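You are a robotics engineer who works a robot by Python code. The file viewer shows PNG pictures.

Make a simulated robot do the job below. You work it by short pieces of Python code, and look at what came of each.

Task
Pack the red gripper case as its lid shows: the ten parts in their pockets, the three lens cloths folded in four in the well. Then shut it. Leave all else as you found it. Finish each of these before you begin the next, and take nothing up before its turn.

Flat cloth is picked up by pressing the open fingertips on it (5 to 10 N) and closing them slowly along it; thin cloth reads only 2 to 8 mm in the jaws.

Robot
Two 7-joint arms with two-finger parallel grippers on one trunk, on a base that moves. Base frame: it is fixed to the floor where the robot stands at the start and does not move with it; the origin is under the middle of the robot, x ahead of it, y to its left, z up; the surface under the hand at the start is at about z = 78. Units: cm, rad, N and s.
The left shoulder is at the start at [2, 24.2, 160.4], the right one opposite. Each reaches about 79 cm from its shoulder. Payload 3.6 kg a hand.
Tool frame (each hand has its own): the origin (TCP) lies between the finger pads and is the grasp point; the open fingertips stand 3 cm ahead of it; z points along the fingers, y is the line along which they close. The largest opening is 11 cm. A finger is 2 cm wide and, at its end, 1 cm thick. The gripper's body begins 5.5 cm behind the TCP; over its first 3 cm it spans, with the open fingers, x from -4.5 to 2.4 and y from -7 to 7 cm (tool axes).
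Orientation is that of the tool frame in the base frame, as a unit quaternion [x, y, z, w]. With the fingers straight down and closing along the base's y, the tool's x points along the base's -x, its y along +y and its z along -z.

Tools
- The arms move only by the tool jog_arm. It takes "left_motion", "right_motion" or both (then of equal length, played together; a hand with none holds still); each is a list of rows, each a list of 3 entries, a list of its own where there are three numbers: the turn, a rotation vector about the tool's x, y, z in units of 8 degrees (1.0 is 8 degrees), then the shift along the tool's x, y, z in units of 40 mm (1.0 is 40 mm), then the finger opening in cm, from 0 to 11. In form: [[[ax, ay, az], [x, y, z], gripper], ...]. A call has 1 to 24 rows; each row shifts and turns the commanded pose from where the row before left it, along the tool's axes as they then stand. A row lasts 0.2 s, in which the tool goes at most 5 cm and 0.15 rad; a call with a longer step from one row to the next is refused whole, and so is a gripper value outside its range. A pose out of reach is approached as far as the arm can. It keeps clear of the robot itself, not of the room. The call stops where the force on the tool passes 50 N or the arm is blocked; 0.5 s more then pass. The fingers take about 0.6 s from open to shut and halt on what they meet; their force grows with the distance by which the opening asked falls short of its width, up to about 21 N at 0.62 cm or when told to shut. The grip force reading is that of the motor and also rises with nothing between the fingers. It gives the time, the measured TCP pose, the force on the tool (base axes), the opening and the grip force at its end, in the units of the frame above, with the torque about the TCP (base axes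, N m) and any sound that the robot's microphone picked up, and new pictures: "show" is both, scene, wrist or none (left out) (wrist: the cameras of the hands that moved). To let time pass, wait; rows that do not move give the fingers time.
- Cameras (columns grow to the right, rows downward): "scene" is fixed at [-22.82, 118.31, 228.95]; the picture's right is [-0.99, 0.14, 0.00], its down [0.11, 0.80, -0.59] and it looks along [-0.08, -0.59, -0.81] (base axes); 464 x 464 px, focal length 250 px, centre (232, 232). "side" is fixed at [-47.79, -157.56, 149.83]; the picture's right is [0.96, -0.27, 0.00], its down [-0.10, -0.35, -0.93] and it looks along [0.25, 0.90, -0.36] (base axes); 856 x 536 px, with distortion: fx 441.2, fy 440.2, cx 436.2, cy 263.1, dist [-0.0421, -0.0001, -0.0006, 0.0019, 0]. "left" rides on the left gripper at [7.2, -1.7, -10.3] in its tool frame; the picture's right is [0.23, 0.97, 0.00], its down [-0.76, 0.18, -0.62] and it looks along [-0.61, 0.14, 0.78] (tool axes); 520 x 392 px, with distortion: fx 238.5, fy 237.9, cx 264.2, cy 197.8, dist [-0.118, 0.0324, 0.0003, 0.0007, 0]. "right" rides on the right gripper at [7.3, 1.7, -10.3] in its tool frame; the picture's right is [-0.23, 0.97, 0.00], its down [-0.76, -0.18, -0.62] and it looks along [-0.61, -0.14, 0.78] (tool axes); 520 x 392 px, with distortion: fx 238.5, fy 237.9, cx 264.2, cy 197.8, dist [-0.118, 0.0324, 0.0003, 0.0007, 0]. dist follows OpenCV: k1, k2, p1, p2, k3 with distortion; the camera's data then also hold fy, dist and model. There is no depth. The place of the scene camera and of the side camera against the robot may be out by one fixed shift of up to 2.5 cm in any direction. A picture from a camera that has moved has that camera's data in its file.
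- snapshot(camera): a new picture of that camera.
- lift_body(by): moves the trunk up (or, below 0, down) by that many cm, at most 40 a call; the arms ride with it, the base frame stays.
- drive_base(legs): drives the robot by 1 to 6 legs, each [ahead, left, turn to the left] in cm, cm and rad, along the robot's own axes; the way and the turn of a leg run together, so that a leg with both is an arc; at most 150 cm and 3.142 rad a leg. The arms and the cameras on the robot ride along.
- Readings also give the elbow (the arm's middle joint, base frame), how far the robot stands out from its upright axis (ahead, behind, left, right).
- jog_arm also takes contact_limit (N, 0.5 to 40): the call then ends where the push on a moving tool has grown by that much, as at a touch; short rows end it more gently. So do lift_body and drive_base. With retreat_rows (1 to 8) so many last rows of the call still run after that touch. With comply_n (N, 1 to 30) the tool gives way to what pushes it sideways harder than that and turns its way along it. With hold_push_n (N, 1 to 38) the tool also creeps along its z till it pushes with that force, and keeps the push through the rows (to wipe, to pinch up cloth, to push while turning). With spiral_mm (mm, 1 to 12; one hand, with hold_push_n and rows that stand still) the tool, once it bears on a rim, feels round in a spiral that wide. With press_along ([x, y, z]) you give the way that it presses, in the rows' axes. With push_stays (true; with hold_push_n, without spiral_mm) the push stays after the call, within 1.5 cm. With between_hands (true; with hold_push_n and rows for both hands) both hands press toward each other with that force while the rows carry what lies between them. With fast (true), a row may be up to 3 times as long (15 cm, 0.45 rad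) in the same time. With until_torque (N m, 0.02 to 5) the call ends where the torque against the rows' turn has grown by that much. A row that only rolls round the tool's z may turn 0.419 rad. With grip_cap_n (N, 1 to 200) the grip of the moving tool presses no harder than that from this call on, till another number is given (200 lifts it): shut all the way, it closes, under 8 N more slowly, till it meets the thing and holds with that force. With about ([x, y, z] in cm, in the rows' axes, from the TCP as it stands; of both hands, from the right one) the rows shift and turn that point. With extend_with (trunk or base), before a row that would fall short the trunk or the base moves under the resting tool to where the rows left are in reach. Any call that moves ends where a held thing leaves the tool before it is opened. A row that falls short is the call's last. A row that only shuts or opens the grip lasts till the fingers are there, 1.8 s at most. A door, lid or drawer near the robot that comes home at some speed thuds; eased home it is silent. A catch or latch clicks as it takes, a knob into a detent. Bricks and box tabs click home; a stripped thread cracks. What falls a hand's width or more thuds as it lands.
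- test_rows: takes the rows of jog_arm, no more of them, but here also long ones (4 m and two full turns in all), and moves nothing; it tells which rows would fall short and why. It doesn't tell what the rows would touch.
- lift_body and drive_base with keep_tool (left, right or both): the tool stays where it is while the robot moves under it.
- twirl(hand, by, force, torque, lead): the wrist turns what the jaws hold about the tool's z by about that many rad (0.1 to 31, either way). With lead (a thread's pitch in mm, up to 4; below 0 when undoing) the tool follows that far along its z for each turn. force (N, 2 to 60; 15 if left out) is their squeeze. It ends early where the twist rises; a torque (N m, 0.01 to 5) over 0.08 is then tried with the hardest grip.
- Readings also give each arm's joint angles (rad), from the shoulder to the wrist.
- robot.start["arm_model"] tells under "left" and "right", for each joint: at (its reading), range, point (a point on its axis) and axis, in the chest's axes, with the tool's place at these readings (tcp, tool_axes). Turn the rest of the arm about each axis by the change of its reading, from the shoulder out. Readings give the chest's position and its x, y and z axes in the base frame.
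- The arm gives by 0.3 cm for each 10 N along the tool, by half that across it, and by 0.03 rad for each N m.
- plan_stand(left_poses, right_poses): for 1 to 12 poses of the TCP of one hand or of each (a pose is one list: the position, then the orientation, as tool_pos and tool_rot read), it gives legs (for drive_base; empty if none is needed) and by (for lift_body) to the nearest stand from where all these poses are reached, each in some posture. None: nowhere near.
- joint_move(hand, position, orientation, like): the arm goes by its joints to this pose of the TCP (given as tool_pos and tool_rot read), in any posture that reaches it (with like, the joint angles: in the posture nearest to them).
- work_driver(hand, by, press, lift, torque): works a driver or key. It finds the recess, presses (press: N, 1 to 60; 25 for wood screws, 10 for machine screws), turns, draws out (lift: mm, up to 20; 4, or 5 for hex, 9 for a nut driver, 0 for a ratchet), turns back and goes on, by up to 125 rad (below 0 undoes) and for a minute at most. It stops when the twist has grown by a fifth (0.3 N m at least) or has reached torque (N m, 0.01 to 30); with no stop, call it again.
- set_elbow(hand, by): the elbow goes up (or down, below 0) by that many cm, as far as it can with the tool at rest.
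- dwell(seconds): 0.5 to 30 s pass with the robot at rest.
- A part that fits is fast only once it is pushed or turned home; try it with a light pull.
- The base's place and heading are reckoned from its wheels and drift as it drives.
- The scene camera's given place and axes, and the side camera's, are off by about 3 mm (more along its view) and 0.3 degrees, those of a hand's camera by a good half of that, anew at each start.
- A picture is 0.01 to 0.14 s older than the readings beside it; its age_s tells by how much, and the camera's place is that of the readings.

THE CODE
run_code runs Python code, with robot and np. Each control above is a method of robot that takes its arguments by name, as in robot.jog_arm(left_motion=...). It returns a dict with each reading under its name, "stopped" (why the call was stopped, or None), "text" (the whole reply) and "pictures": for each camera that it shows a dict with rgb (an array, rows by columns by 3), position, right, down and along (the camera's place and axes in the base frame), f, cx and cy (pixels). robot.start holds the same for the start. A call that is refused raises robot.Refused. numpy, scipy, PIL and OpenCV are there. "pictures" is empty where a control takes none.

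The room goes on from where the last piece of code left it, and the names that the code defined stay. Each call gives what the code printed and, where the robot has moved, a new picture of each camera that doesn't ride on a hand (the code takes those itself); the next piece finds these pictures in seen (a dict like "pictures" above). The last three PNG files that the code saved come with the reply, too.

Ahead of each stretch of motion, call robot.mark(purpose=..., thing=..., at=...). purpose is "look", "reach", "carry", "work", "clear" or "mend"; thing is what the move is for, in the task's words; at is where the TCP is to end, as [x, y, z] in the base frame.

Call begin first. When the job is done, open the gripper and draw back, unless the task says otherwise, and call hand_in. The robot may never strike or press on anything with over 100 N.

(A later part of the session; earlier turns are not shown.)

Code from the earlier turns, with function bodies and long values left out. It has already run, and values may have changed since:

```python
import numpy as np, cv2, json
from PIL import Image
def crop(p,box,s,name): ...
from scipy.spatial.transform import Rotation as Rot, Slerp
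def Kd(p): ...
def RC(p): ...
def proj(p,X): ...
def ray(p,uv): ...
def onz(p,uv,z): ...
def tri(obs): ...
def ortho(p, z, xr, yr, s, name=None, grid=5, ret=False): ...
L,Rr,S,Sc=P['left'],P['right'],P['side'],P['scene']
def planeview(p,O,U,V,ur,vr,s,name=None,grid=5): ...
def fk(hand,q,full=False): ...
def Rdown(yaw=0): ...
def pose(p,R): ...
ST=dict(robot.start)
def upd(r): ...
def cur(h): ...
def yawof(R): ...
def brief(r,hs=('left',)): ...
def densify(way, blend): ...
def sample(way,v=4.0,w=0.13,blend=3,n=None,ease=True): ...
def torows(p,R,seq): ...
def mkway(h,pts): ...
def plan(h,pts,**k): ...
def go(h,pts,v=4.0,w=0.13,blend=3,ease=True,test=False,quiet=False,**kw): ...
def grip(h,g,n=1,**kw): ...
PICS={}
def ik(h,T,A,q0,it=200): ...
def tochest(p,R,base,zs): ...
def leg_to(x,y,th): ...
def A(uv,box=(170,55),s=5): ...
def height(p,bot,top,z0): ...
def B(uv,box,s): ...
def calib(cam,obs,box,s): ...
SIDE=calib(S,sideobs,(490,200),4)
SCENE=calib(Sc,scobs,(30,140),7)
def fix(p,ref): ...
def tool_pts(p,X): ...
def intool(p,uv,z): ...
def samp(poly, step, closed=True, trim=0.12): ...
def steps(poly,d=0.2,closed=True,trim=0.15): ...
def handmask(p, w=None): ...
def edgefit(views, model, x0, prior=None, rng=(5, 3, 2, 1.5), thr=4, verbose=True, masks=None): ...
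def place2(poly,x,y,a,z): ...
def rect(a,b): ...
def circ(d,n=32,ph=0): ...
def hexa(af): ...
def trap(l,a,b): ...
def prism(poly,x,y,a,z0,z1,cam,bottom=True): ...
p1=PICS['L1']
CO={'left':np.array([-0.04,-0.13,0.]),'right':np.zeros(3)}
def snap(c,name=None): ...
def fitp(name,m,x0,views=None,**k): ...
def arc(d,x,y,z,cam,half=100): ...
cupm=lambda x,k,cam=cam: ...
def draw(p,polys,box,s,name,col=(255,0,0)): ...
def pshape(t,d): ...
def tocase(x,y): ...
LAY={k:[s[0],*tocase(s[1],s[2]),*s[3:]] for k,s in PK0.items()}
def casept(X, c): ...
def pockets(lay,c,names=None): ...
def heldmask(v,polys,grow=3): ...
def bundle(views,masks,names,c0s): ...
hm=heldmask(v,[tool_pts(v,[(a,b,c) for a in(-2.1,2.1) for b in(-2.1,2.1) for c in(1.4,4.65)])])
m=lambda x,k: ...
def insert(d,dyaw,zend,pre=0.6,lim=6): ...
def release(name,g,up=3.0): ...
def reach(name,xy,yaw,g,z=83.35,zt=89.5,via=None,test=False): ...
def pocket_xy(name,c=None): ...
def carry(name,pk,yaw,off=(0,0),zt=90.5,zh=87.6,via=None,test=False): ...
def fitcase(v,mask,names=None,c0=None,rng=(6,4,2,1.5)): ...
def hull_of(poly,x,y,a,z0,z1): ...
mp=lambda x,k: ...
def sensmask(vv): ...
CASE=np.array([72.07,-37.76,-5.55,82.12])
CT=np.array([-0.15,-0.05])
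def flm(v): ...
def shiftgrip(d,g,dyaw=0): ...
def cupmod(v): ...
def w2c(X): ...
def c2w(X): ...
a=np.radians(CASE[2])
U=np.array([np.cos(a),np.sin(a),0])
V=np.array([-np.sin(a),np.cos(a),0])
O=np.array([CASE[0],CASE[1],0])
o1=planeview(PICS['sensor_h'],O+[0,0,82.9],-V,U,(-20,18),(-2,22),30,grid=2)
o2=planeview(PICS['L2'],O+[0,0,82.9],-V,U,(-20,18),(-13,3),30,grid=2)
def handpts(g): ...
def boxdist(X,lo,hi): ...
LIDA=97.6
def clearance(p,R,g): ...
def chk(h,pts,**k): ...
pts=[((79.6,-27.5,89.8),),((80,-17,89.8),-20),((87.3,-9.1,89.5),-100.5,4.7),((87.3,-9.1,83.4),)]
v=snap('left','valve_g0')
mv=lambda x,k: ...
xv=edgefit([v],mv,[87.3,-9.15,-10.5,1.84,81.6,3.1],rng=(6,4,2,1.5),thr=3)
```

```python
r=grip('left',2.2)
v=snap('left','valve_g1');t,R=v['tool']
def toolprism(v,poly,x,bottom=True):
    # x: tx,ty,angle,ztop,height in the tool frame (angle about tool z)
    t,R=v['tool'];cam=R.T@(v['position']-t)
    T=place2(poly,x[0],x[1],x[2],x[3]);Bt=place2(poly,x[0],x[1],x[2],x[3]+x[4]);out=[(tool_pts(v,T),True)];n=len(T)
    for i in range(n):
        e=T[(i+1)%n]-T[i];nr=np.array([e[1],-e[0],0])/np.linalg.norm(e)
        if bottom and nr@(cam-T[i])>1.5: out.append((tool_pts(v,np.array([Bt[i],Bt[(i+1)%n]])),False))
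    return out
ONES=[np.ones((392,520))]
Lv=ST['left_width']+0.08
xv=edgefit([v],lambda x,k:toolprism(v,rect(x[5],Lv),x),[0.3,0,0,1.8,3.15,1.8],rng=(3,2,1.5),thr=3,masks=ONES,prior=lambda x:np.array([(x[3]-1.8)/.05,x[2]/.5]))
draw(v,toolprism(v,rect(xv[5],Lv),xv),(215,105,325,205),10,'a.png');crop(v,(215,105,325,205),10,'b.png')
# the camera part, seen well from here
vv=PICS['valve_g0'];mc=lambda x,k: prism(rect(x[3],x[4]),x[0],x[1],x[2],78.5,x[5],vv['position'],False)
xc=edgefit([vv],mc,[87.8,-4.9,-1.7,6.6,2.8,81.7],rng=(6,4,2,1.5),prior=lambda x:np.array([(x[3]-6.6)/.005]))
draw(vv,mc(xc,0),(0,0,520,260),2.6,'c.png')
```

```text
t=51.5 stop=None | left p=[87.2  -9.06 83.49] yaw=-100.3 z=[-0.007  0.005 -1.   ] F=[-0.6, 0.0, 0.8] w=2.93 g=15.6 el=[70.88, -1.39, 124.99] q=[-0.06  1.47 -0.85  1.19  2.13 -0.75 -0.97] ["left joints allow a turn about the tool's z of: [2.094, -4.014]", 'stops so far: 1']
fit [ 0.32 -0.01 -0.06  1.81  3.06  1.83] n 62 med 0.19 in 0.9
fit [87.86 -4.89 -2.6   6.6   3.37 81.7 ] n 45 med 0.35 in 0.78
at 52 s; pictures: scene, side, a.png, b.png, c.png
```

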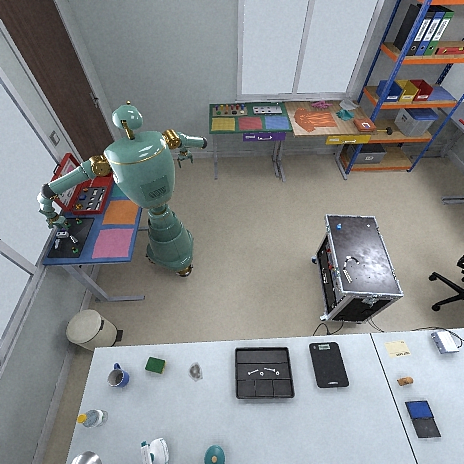

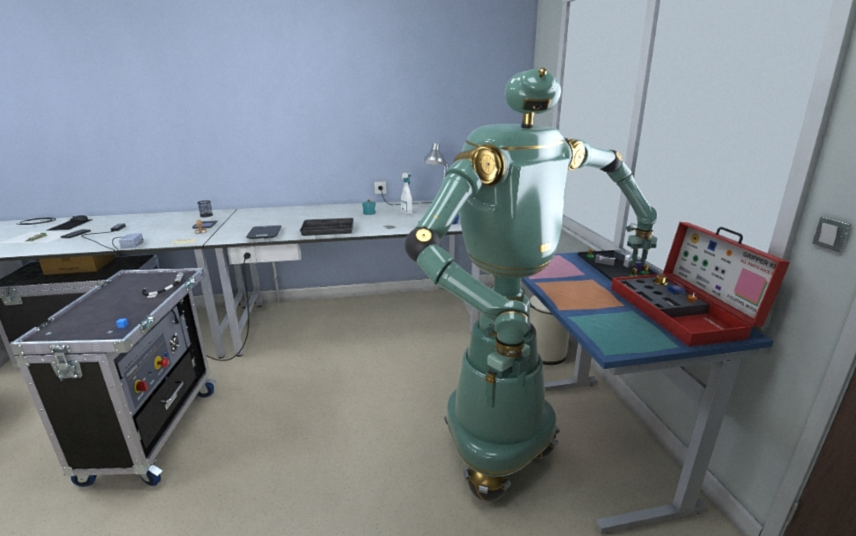

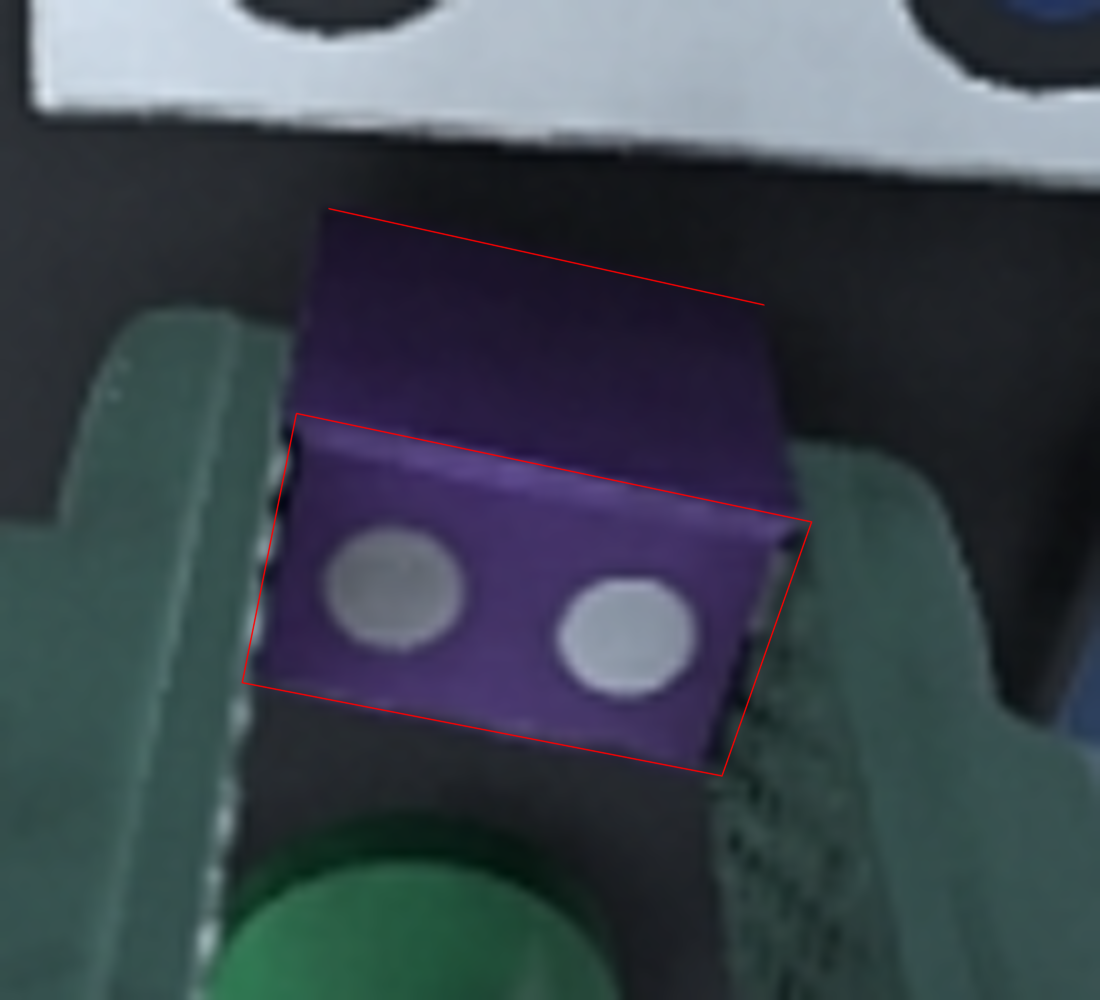

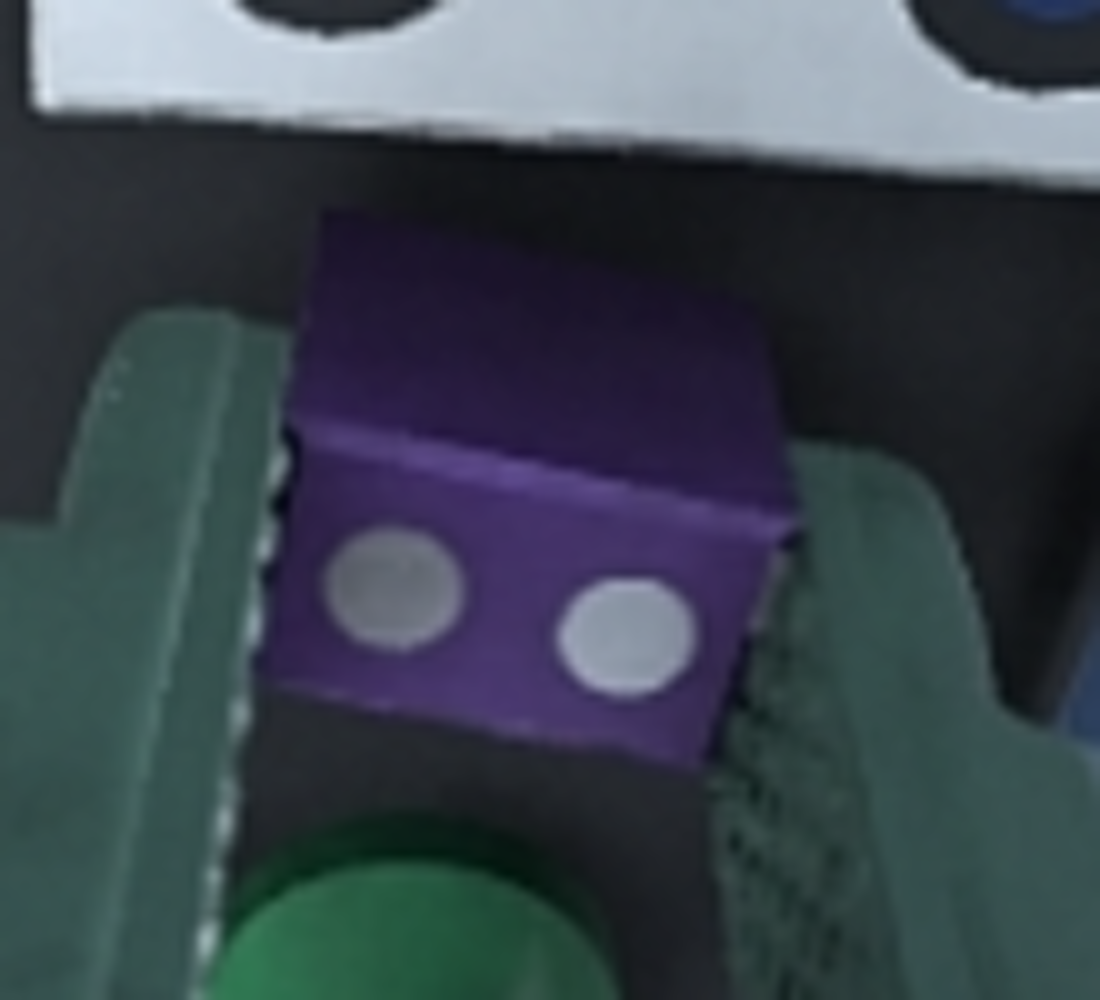

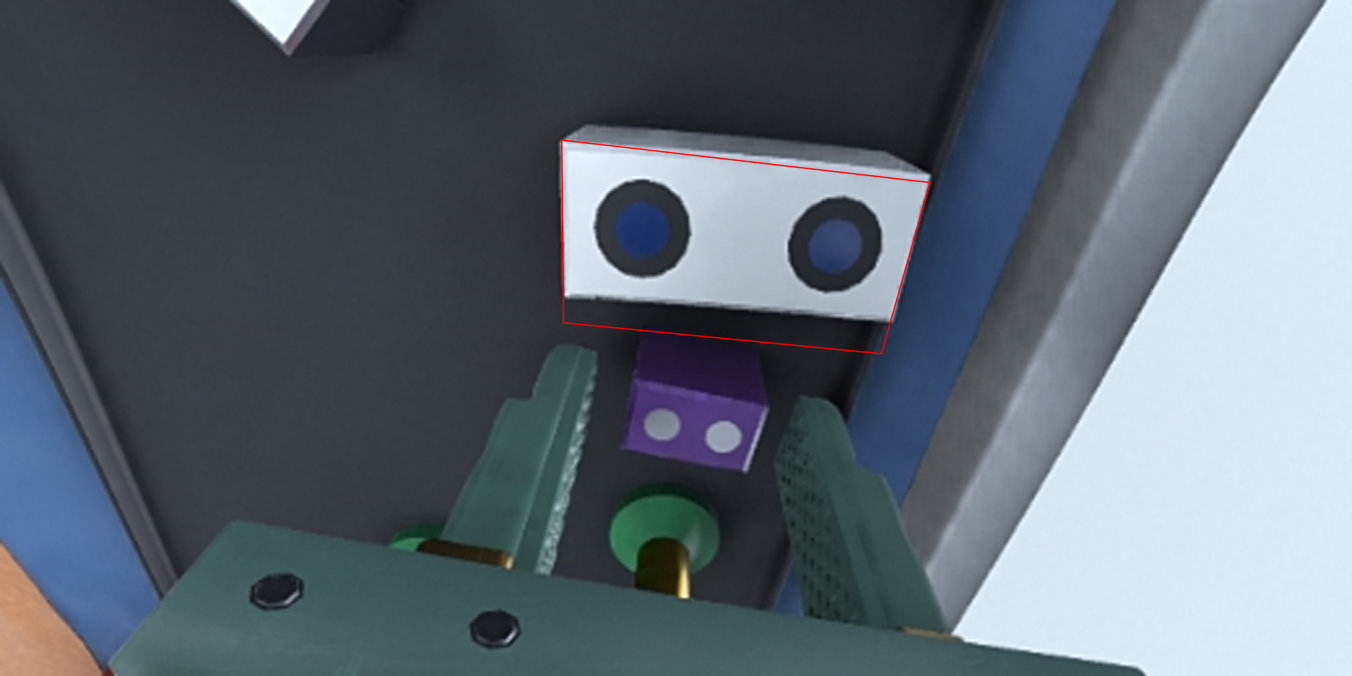

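```python
xc=edgefit([vv],mc,[87.85,-4.6,-1.0,6.6,2.8,81.7],rng=(4,2,1.5),prior=lambda x:np.array([(x[3]-6.6)/.005]))
t,R=cur('left');q=pocket_xy('valve')
chk('left',[([t[0],t[1],90.3],),((77,-16,90.5),-70),([q[0],q[1],90.3],-5.5),([q[0],q[1],87.9],)],blend=[2.5,4,2])
v=carry('valve','valve',-5.5,(0.32,0),zt=90.3,zh=87.9,via=[((77,-16,90.5),-70)])
t,R=v['tool']
xv=edgefit([v],lambda x,k:toolprism(v,rect(1.81,3.01),x),xv[:5],rng=(3,2,1.5),thr=3,masks=ONES,prior=lambda x:np.array([(x[3]-1.81)/.03,x[2]/.5,(x[4]-3.08)/.05]))
draw(v,toolprism(v,rect(1.81,3.01),xv)+pockets(LAY,np.r_[CASE,CT]),(0,0,520,260),2.7,'a.png')
crop(v,(215,85,335,205),9,'b.png')
```

```text
fit [87.88 -4.55 -1.29  6.6   2.8  81.7 ] n 90 med 0.13 in 0.99
lid 5.1 at [ 74.3 -22.8  90.5] wall 3.2
t=55.7 stop=None | left p=[ 65.13 -46.86  87.9 ] yaw=-5.8 z=[ 0.002 -0.002 -1.   ] F=[-0.1, 0.0, -0.2] w=2.93 g=21.2 el=[65.49, -17.9, 109.31] q=[ 0.55  0.7  -0.73  1.59  1.44 -1.89  2.16] ["left joints allow a turn about the tool's z of: [5.061, -0.873]", 'stops so far: 1']
fit [ 0.19  0.   -0.03  1.8   3.14] n 52 med 0.32 in 0.88
at 56 s; pictures: scene, side, a.png, b.png
```

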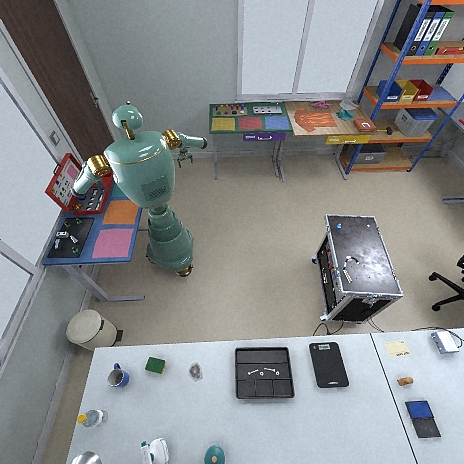

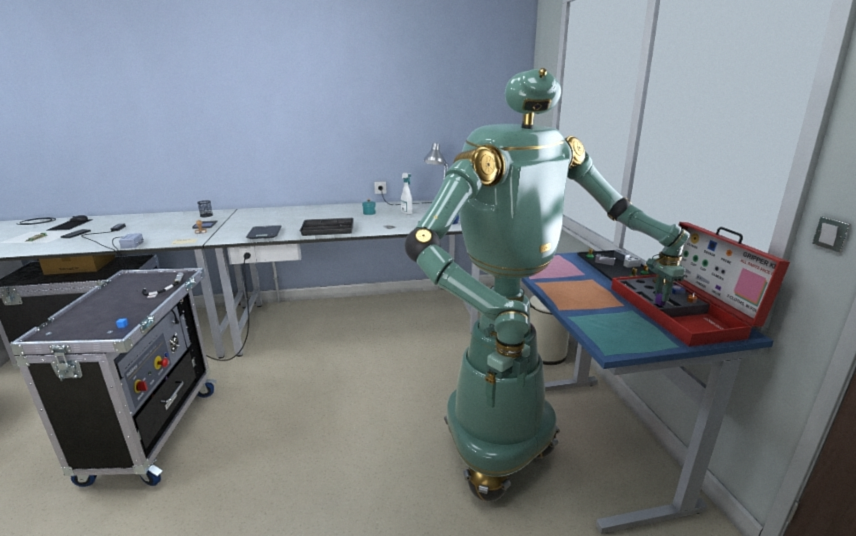

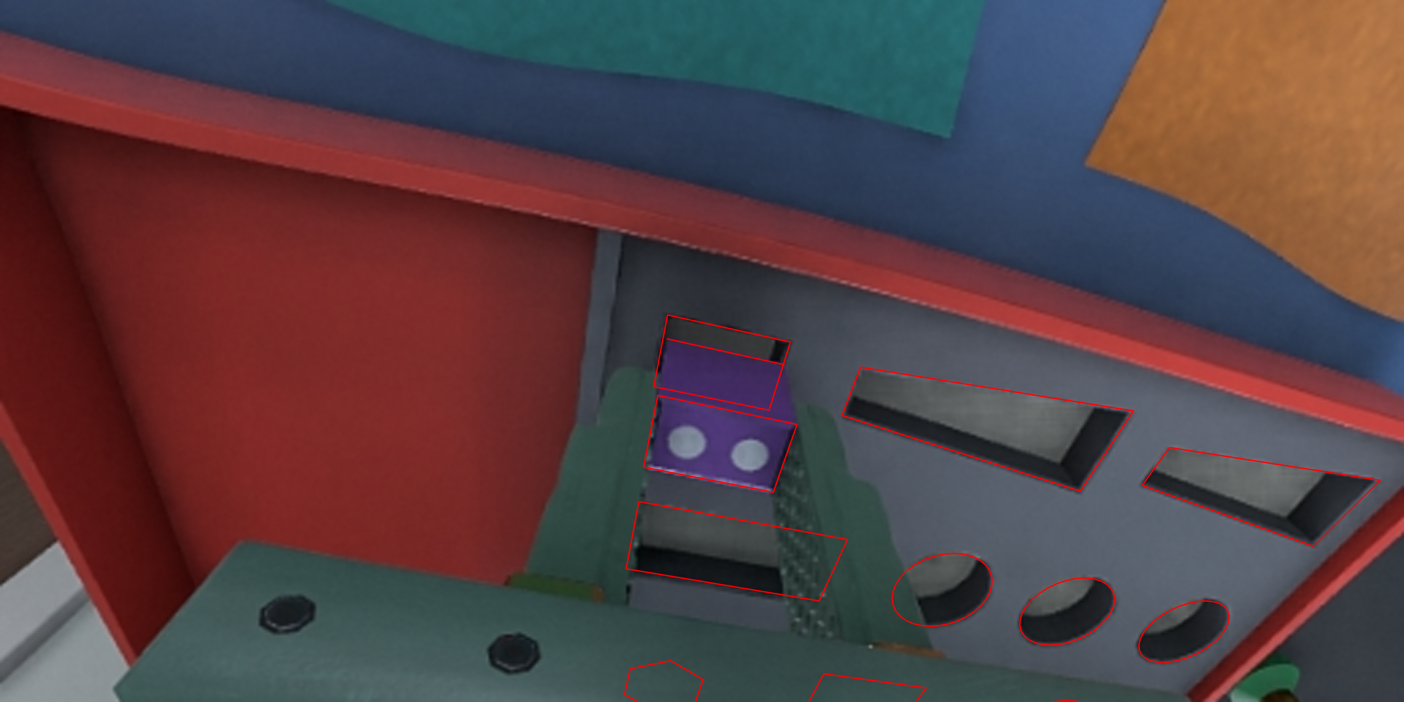

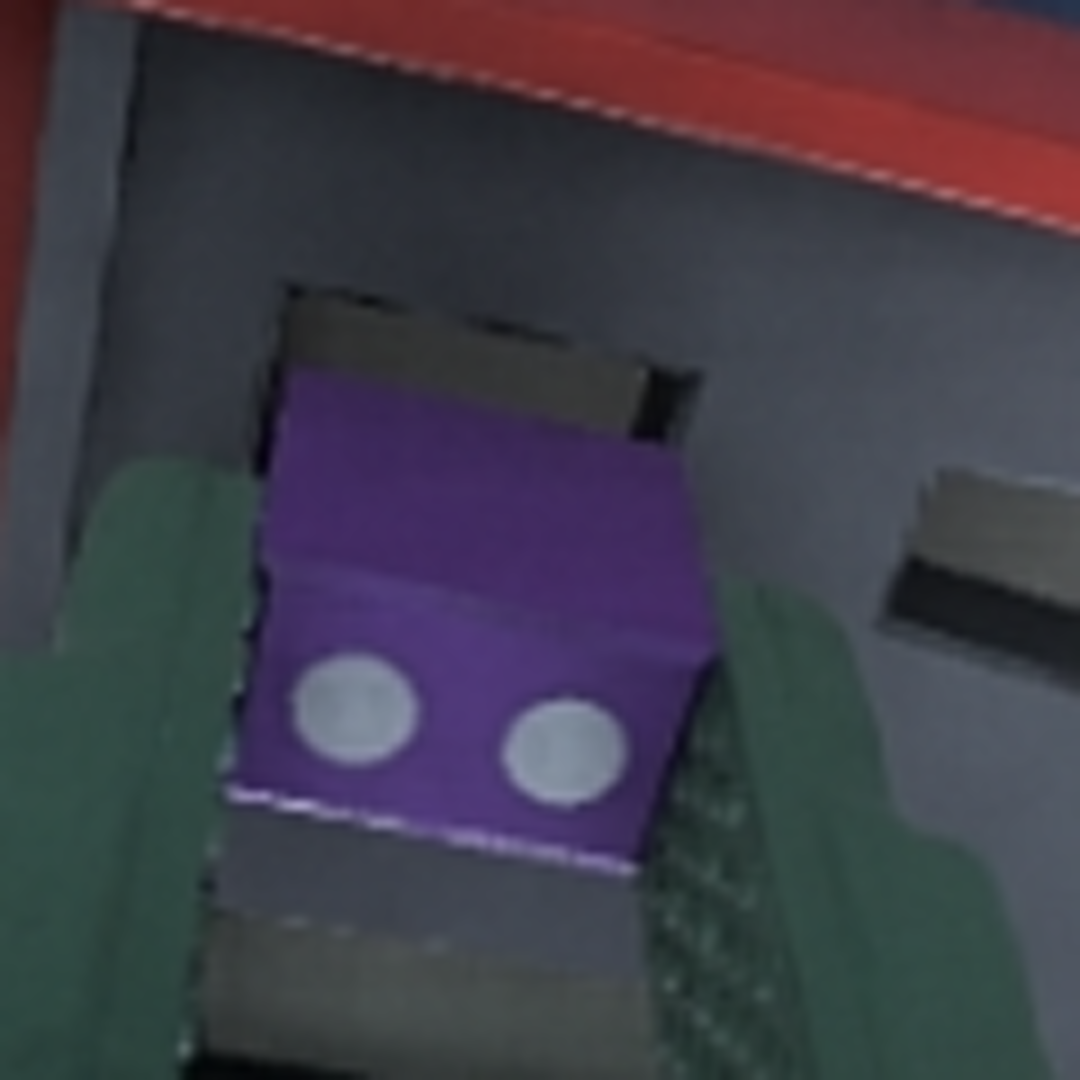

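```python
print(intool(v,[(254.0,163.25),(277.3,168.1)],1.78).mean(0))
xv=np.array([0.29,0,0,1.81,3.1])
mk=heldmask(v,[tool_pts(v,hull_of(rect(1.81,3.01),0.29,0,0,1.8,4.9))],2)
names=['valve','cup1','cup2','cup3','camera','finger1','finger2']
vs=[PICS['L1'],PICS['sensor_h'],v]
lay,C=bundle(vs,[handmask(vs[0]),hm,mk],names,[[71.89,-37.86,-5.5,82.2,-.3,-.1]]+[[72.06,-37.75,-5.55,82.15,-.3,-.2]]*2)
for k,s in lay.items(): print(k,np.round(s[1:],2))
print(np.round(C,2).tolist())
pc=casept([[lay['valve'][1],lay['valve'][2],0]],C[-1])[0];print(pc,tool_pts(v,[(0.29,0,4.9)]))
draw(v,toolprism(v,rect(1.81,3.01),xv)+pockets(lay,C[-1]),(215,85,435,215),6,'a.png')
```

```text
[0.14361928 0.02097039 1.78      ]
valve [-6.41 -9.66  2.06  3.3 ]
cup1 [ 0.   10.43  3.52]
cup2 [-0.    4.93  3.53]
cup3 [-0.01 -0.28  3.55]
camera [-0.07 -7.76  2.94  6.74]
finger1 [-6.35  8.23  8.15  2.86  1.4 ]
finger2 [-6.4  -1.86  8.17  2.89  1.45]
[[71.92, -37.84, -5.16, 82.21, 0.13, -0.58], [72.06, -37.7, -5.67, 82.02, -0.09, -0.18], [72.09, -37.8, -5.42, 82.09, -0.49, 0.1]]
[ 64.7916455  -46.8105077   82.18876237] [[ 64.85079304 -46.84075179  82.99941096]]
at 56 s; pictures: a.png
```

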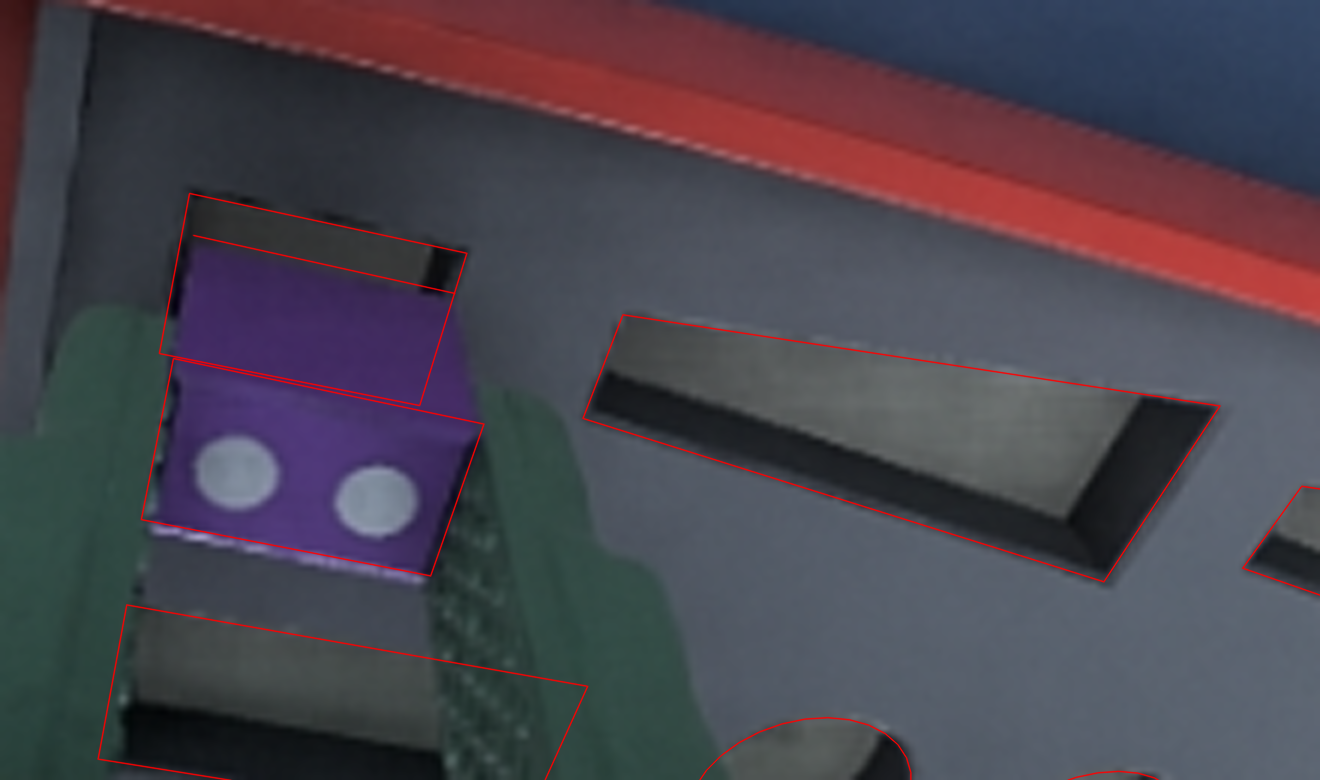

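```python
rr=robot.snapshot(camera='left');print(rr.keys(),rr['text'])
for n,p_ in PICS.items():
    if 'tool' in p_:
        t,R=p_['tool'];print(n,np.round(R.T@(p_['pos0']-t),2),np.round(np.degrees(Rot.from_matrix(RC(p_)@R).as_euler('xyz')),2))
for k in('valve','finger1','finger2'): LAY[k]=lay[k]
r=insert((-0.14,0.03),0.3,85.45,pre=0.4)
v=snap('left','valve_in');crop(v,(100,30,440,250),4,'a.png')
```

```text
dict_keys(['stopped', 'text', 'taken', 'pictures']) taken
L0 [  7.27  -1.63 -10.39] [ 10.39  37.25 -73.29]
L1 [  7.21  -1.62 -10.35] [ 10.42  37.33 -73.28]
L2 [  7.2   -1.63 -10.37] [ 10.4   37.39 -73.31]
sensor_g0 [  7.2   -1.64 -10.38] [ 10.31  37.33 -73.35]
sensor_g1 [  7.19  -1.65 -10.38] [ 10.3   37.32 -73.34]
sensor_h [  7.22  -1.63 -10.34] [ 10.38  37.38 -73.4 ]
sensor_in [  7.21  -1.61 -10.39] [ 10.34  37.27 -73.36]
sensor_done [  7.2   -1.61 -10.37] [ 10.38  37.31 -73.33]
probe_g0 [  7.19  -1.65 -10.38] [ 10.41  37.38 -73.25]
probe_h [  7.21  -1.63 -10.4 ] [ 10.24  37.28 -73.4 ]
probe_in [  7.22  -1.57 -10.38] [ 10.27  37.31 -73.42]
probe_done [  7.21  -1.61 -10.38] [ 10.31  37.37 -73.37]
flange_g0 [  7.21  -1.64 -10.38] [ 10.37  37.3  -73.28]
flange_g1 [  7.23  -1.61 -10.36] [ 10.31  37.38 -73.34]
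flange_h [  7.22  -1.62 -10.39] [ 10.34  37.3  -73.35]
flange_in [  7.22  -1.62 -10.39] [ 10.35  37.29 -73.3 ]
flange_done [  7.2   -1.66 -10.38] [ 10.39  37.32 -73.32]
valve_g0 [  7.31  -1.68 -10.38] [ 10.32  37.28 -73.32]
valve_g1 [  7.34  -1.64 -10.35] [ 10.21  37.33 -73.34]
valve_h [  7.21  -1.59 -10.35] [ 10.32  37.32 -73.36]
t=57.7 stop=stopped in row 6 (left hand): the force on the tool changed by as much as was asked; the commanded pose now lies on the row's line, as far along as the tool got | left p=[ 64.99 -46.86  85.7 ] yaw=-5.4 z=[ 0.002 -0.004 -1.   ] F=[0.4, -0.2, 1.8] w=2.93 g=20.6 el=[64.71, -18.08, 108.61] q=[ 0.53  0.68 -0.73  1.53  1.37 -1.82  2.11] ["left joints allow a turn about the tool's z of: [5.061, -0.873]", 'stops so far: 1', "stopped in row 6 (left hand): the force on the tool changed by as much as was asked; the commanded pose now lies on the row's line, as far along as the tool got"]
at 58 s; pictures: scene, side, a.png
```

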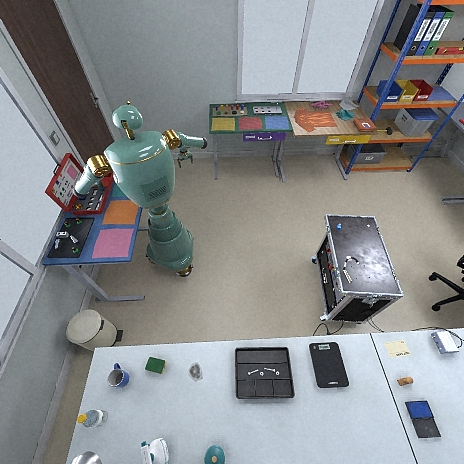

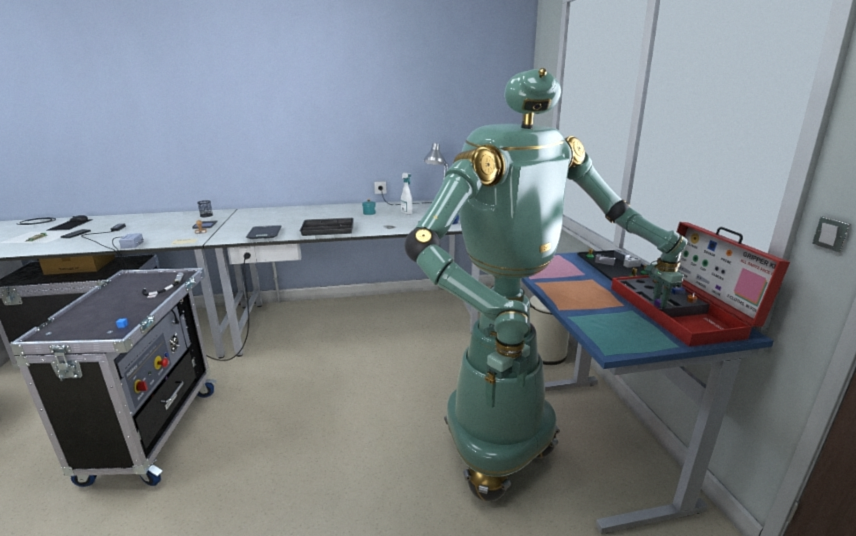

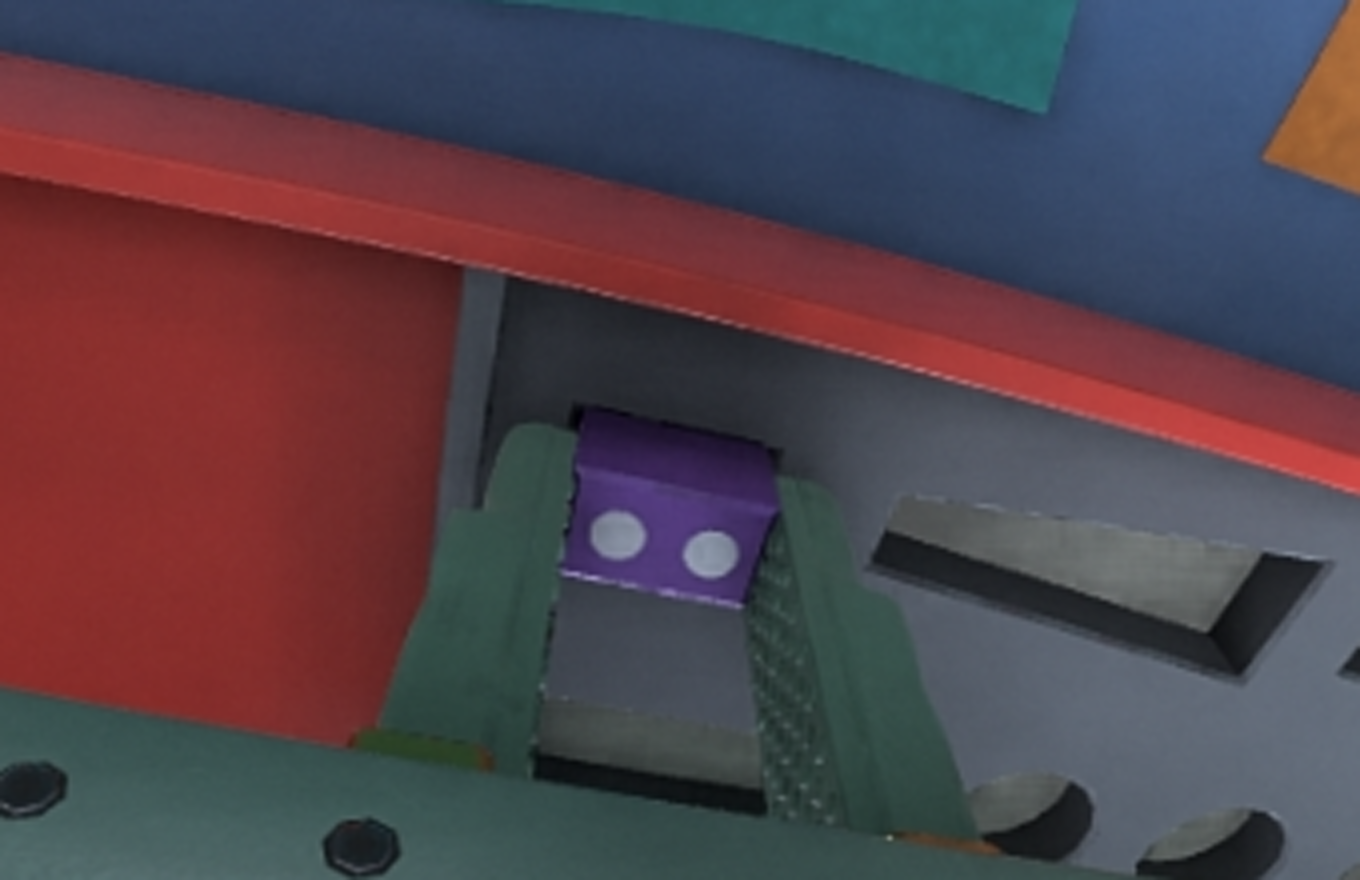

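```python
MOUNT={'left':(np.array([7.21,-1.625,-10.375]),Rot.from_euler('xyz',[10.34,37.32,-73.33],degrees=True).as_matrix())}
def snap(c,name=None):
    p=robot.snapshot(camera=c)['pictures'][c]
    if c in('left','right'):
        if c in MOUNT:
            R=RC(p).T@MOUNT[c][1];p['tool']=(p['position']-R@MOUNT[c][0],R)
        else: p['tool']=cur(c)
        p['w']=ST[c+'_width'];p['pos0']=p['position'].copy();p['position']=p['pos0']+p['tool'][1]@CO[c];p['q']=ST[c+'_joint angles']
    elif c=='side': p=fix(p,SIDE)
    elif c=='scene': p=fix(p,SCENE)
    if name: PICS[name]=p
    return p
outs=[]
for n in('sensor_h','probe_h','valve_h','valve_in'):
    outs.append(planeview(PICS[n],O+[0,0,82.6],-V,U,(9,16),(-12,14),36,grid=1))
    print(n,np.round(w2c(PICS[n]['position']),2))
Image.fromarray(np.concatenate(outs,1)).save('a.png')
```

```text
sensor_h [ 0.27 -2.76 98.18]
probe_h [  0.28 -10.63  97.96]
valve_h [-13.22 -11.4   98.24]
valve_in [-13.36 -11.47  96.06]
at 58 s; pictures: a.png
```

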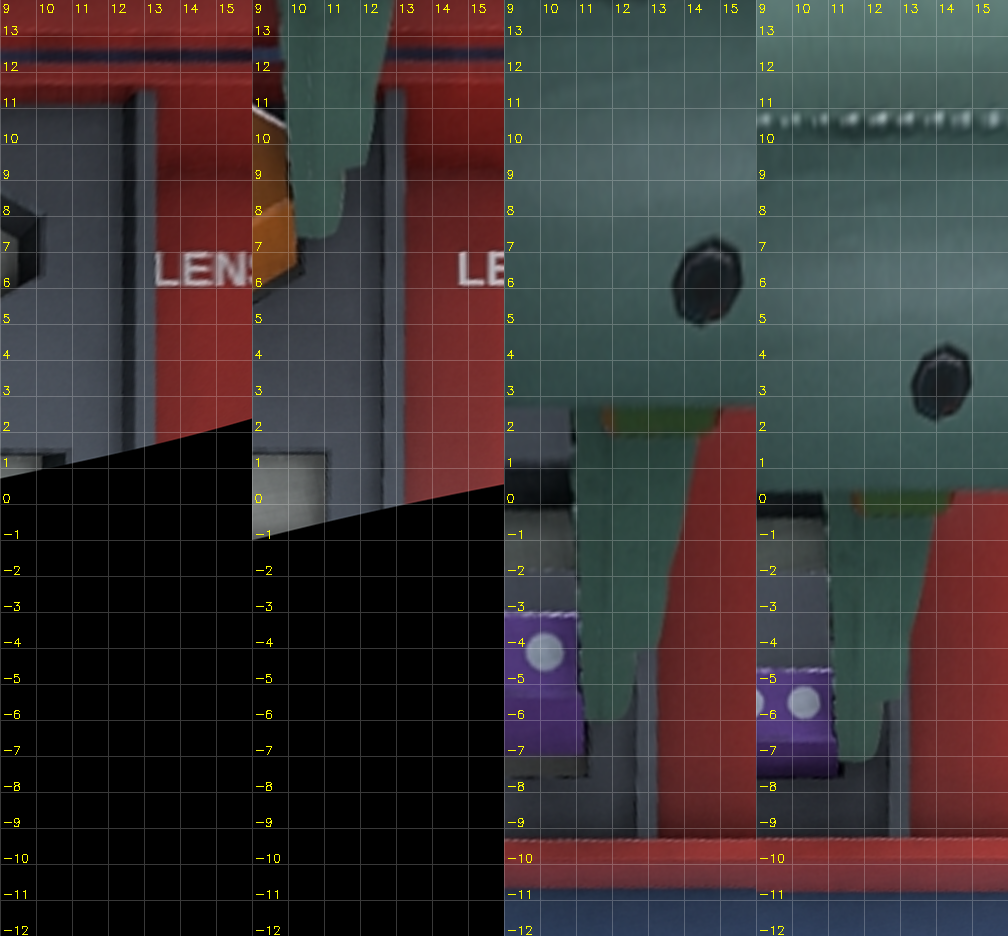

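```python
v=release('valve',3.6,up=2.8);crop(v,(100,30,440,250),3,'a.png')
via=[((77,-16,89.8),0)]
t,R=cur('left')
chk('left',[([t[0]+1,t[1]+1.7,89.8],)]+via+[((88.6,4.1,89.5),6.4,9.6),((88.6,4.1,83.45),)])
reach('finger',(88.6,4.1),6.4,9.6,z=83.45,via=via,test=True)
v=reach('finger',(88.6,4.1),6.4,9.6,z=83.45,via=via)
FS=trap(8.0,2.66,1.2)
mf=lambda x,k: prism(trap(8.0,x[5],x[6]),x[0],x[1],x[2],x[3]-x[4],x[3],v['position'])
xf=edgefit([v],mf,[88.6,4.1,186.4,81.6,3.15,2.66,1.2],rng=(7,4,2,1.5),thr=3)
draw(v,mf(xf,0),(130,70,410,250),4.5,'b.png');print(v['tool'][0])
```

```text
t=59.2 stop=None | left p=[ 65.01 -46.86  88.5 ] yaw=-5.4 z=[ 0.002 -0.004 -1.   ] F=[0.0, -0.3, -0.1] w=3.61 g=0.0 el=[65.71, -17.9, 109.5] q=[ 0.56  0.71 -0.73  1.61  1.45 -1.9   2.19] ["left joints allow a turn about the tool's z of: [5.061, -0.873]", 'stops so far: 1']
lid 5.7 at [ 77.3 -15.5  89.8] wall 4.7
18 rows: every row is in reach
t=65.8 stop=None | left p=[88.42  4.25 83.6 ] yaw=6.7 z=[ 0.002  0.    -1.   ] F=[0.3, 0.1, 0.0] w=9.61 g=0.1 el=[61.49, 4.58, 113.5] q=[ 2.63  2.27 -2.44  0.91  1.52 -1.46  0.64] ["left joints allow a turn about the tool's z of: [3.491, -2.443]", 'stops so far: 1']
fit [ 88.89   4.2  186.04  81.82   3.11   2.67   1.23] n 138 med 0.09 in 1.0
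[88.41335579  4.24202124 83.61360632]
at 66 s; pictures: scene, side, a.png, b.png
```

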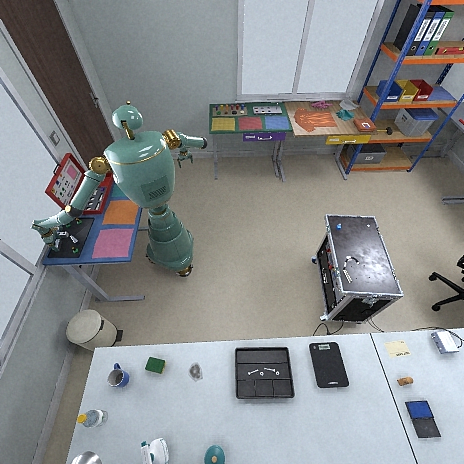

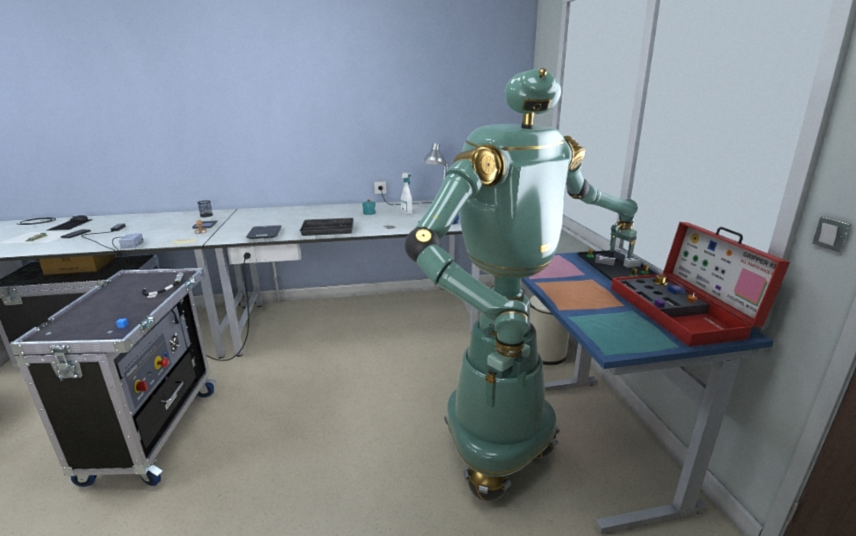

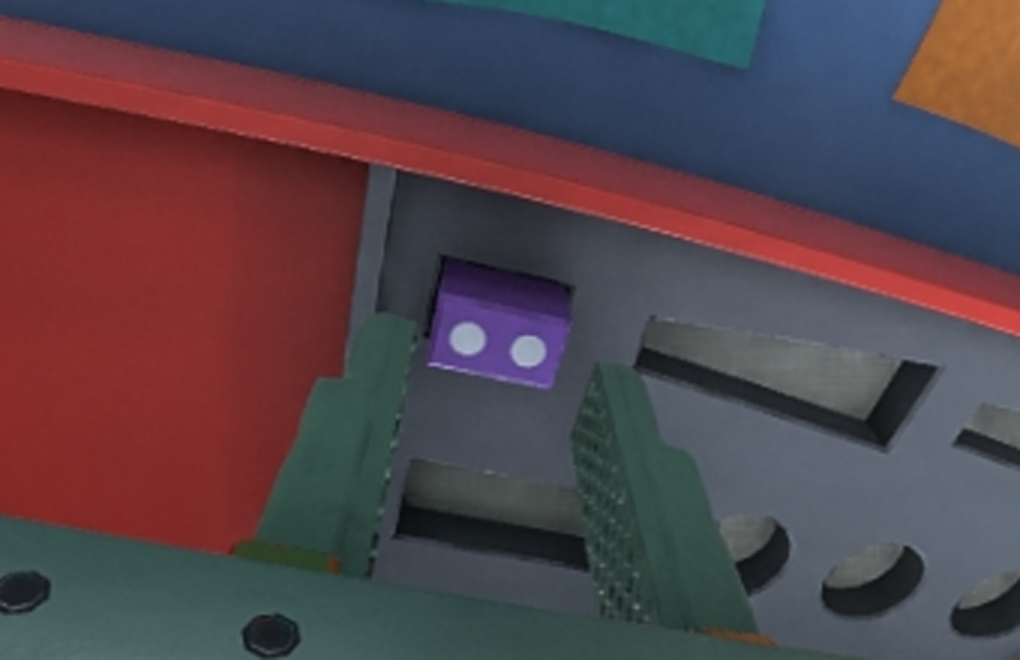

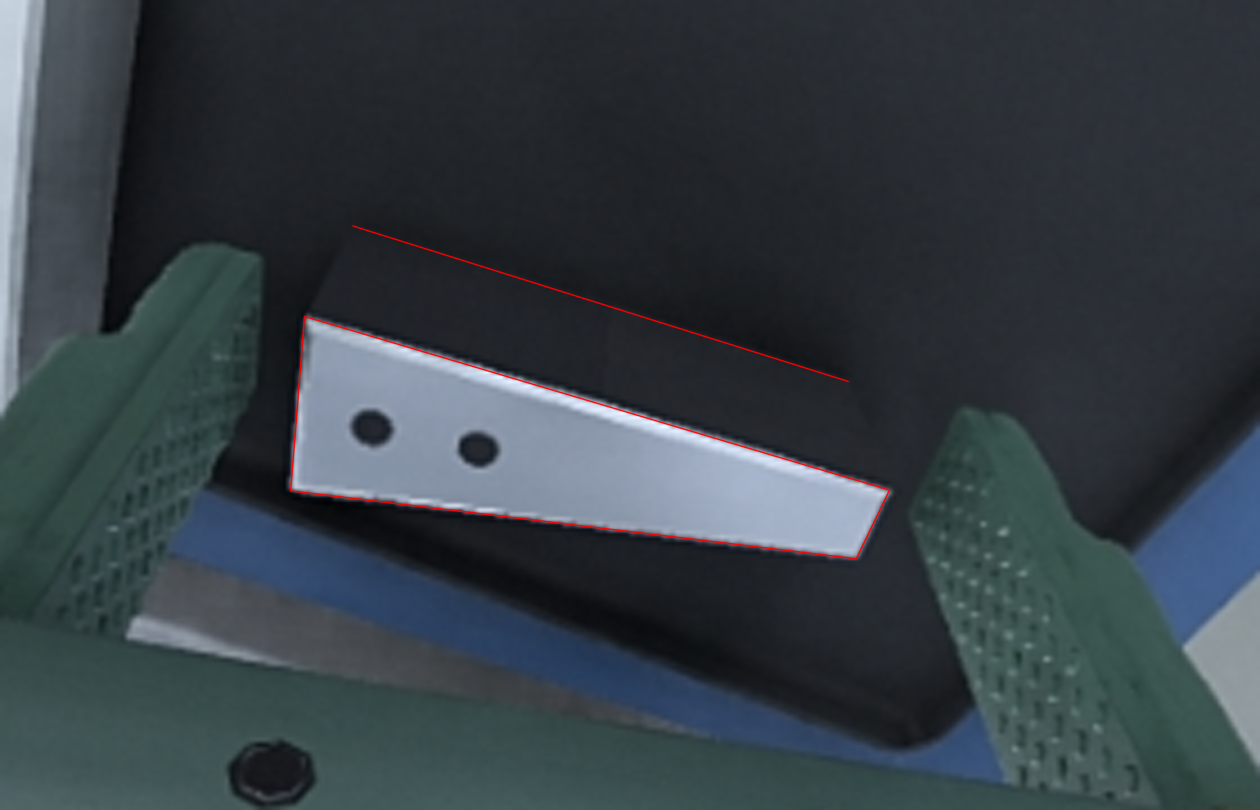

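```python
t,R=v['tool']
shiftgrip([xf[0]-t[0],xf[1]-t[1],0.0],7.1,dyaw=-0.6)
v=snap('left','f2_g1');FS=trap(8.0,2.65,1.22)
xt=edgefit([v],lambda x,k:toolprism(v,FS,x),[0,0,180,1.8,3.11],rng=(4,2,1.5),thr=3,masks=ONES,prior=lambda x:np.array([(x[4]-3.11)/.03]))
draw(v,toolprism(v,FS,xt),(130,70,410,250),4.5,'b.png')
t,R=cur('left');q=pocket_xy('finger2')
via=[((80,-6,90.5),-45),((70,-24,90.5),-125)]
pts=[([t[0],t[1],90.3],)]+via+[([q[0],q[1],90.3],-185.5),([q[0],q[1],87.9],)]
chk('left',pts,blend=[2.5,4,4,2])
rows=plan('left',pts,blend=[2.5,4,4,2],w=0.145);print(len(rows))
rows=plan('left',pts,blend=[2.5,4,4,2],n=24);print(robot.test_rows(left_motion=rows)['text'])
```

```text
t=67.0 stop=None | left p=[88.9   4.18 83.62] yaw=6.0 z=[ 0.002  0.    -1.   ] F=[-0.2, 0.2, 0.0] w=7.94 g=17.8 el=[62.01, 4.08, 113.49] q=[ 2.66  2.26 -2.46  0.87  1.52 -1.46  0.62] ["left joints allow a turn about the tool's z of: [3.491, -2.443]", 'stops so far: 1']
fit [-3.0000e-02  5.0000e-02  1.7996e+02  1.8900e+00  3.1400e+00] n 134 med 0.12 in 0.95
lid 7.1 at [ 74.2 -16.5  90.5] wall 4.5
27
left hand would fall short: row 14, 15, 16, 17, 18, 19, 20, 21, 22, 23, 24 (row 14: joint 2, 3 at its end (1 is at the shoulder); short by 2.2 cm and 0.14 rad; another posture of the arm reaches the last pose; with extend_with the robot looks for a place from which the rows are in reach)
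at 67 s; pictures: scene, side, b.png
```

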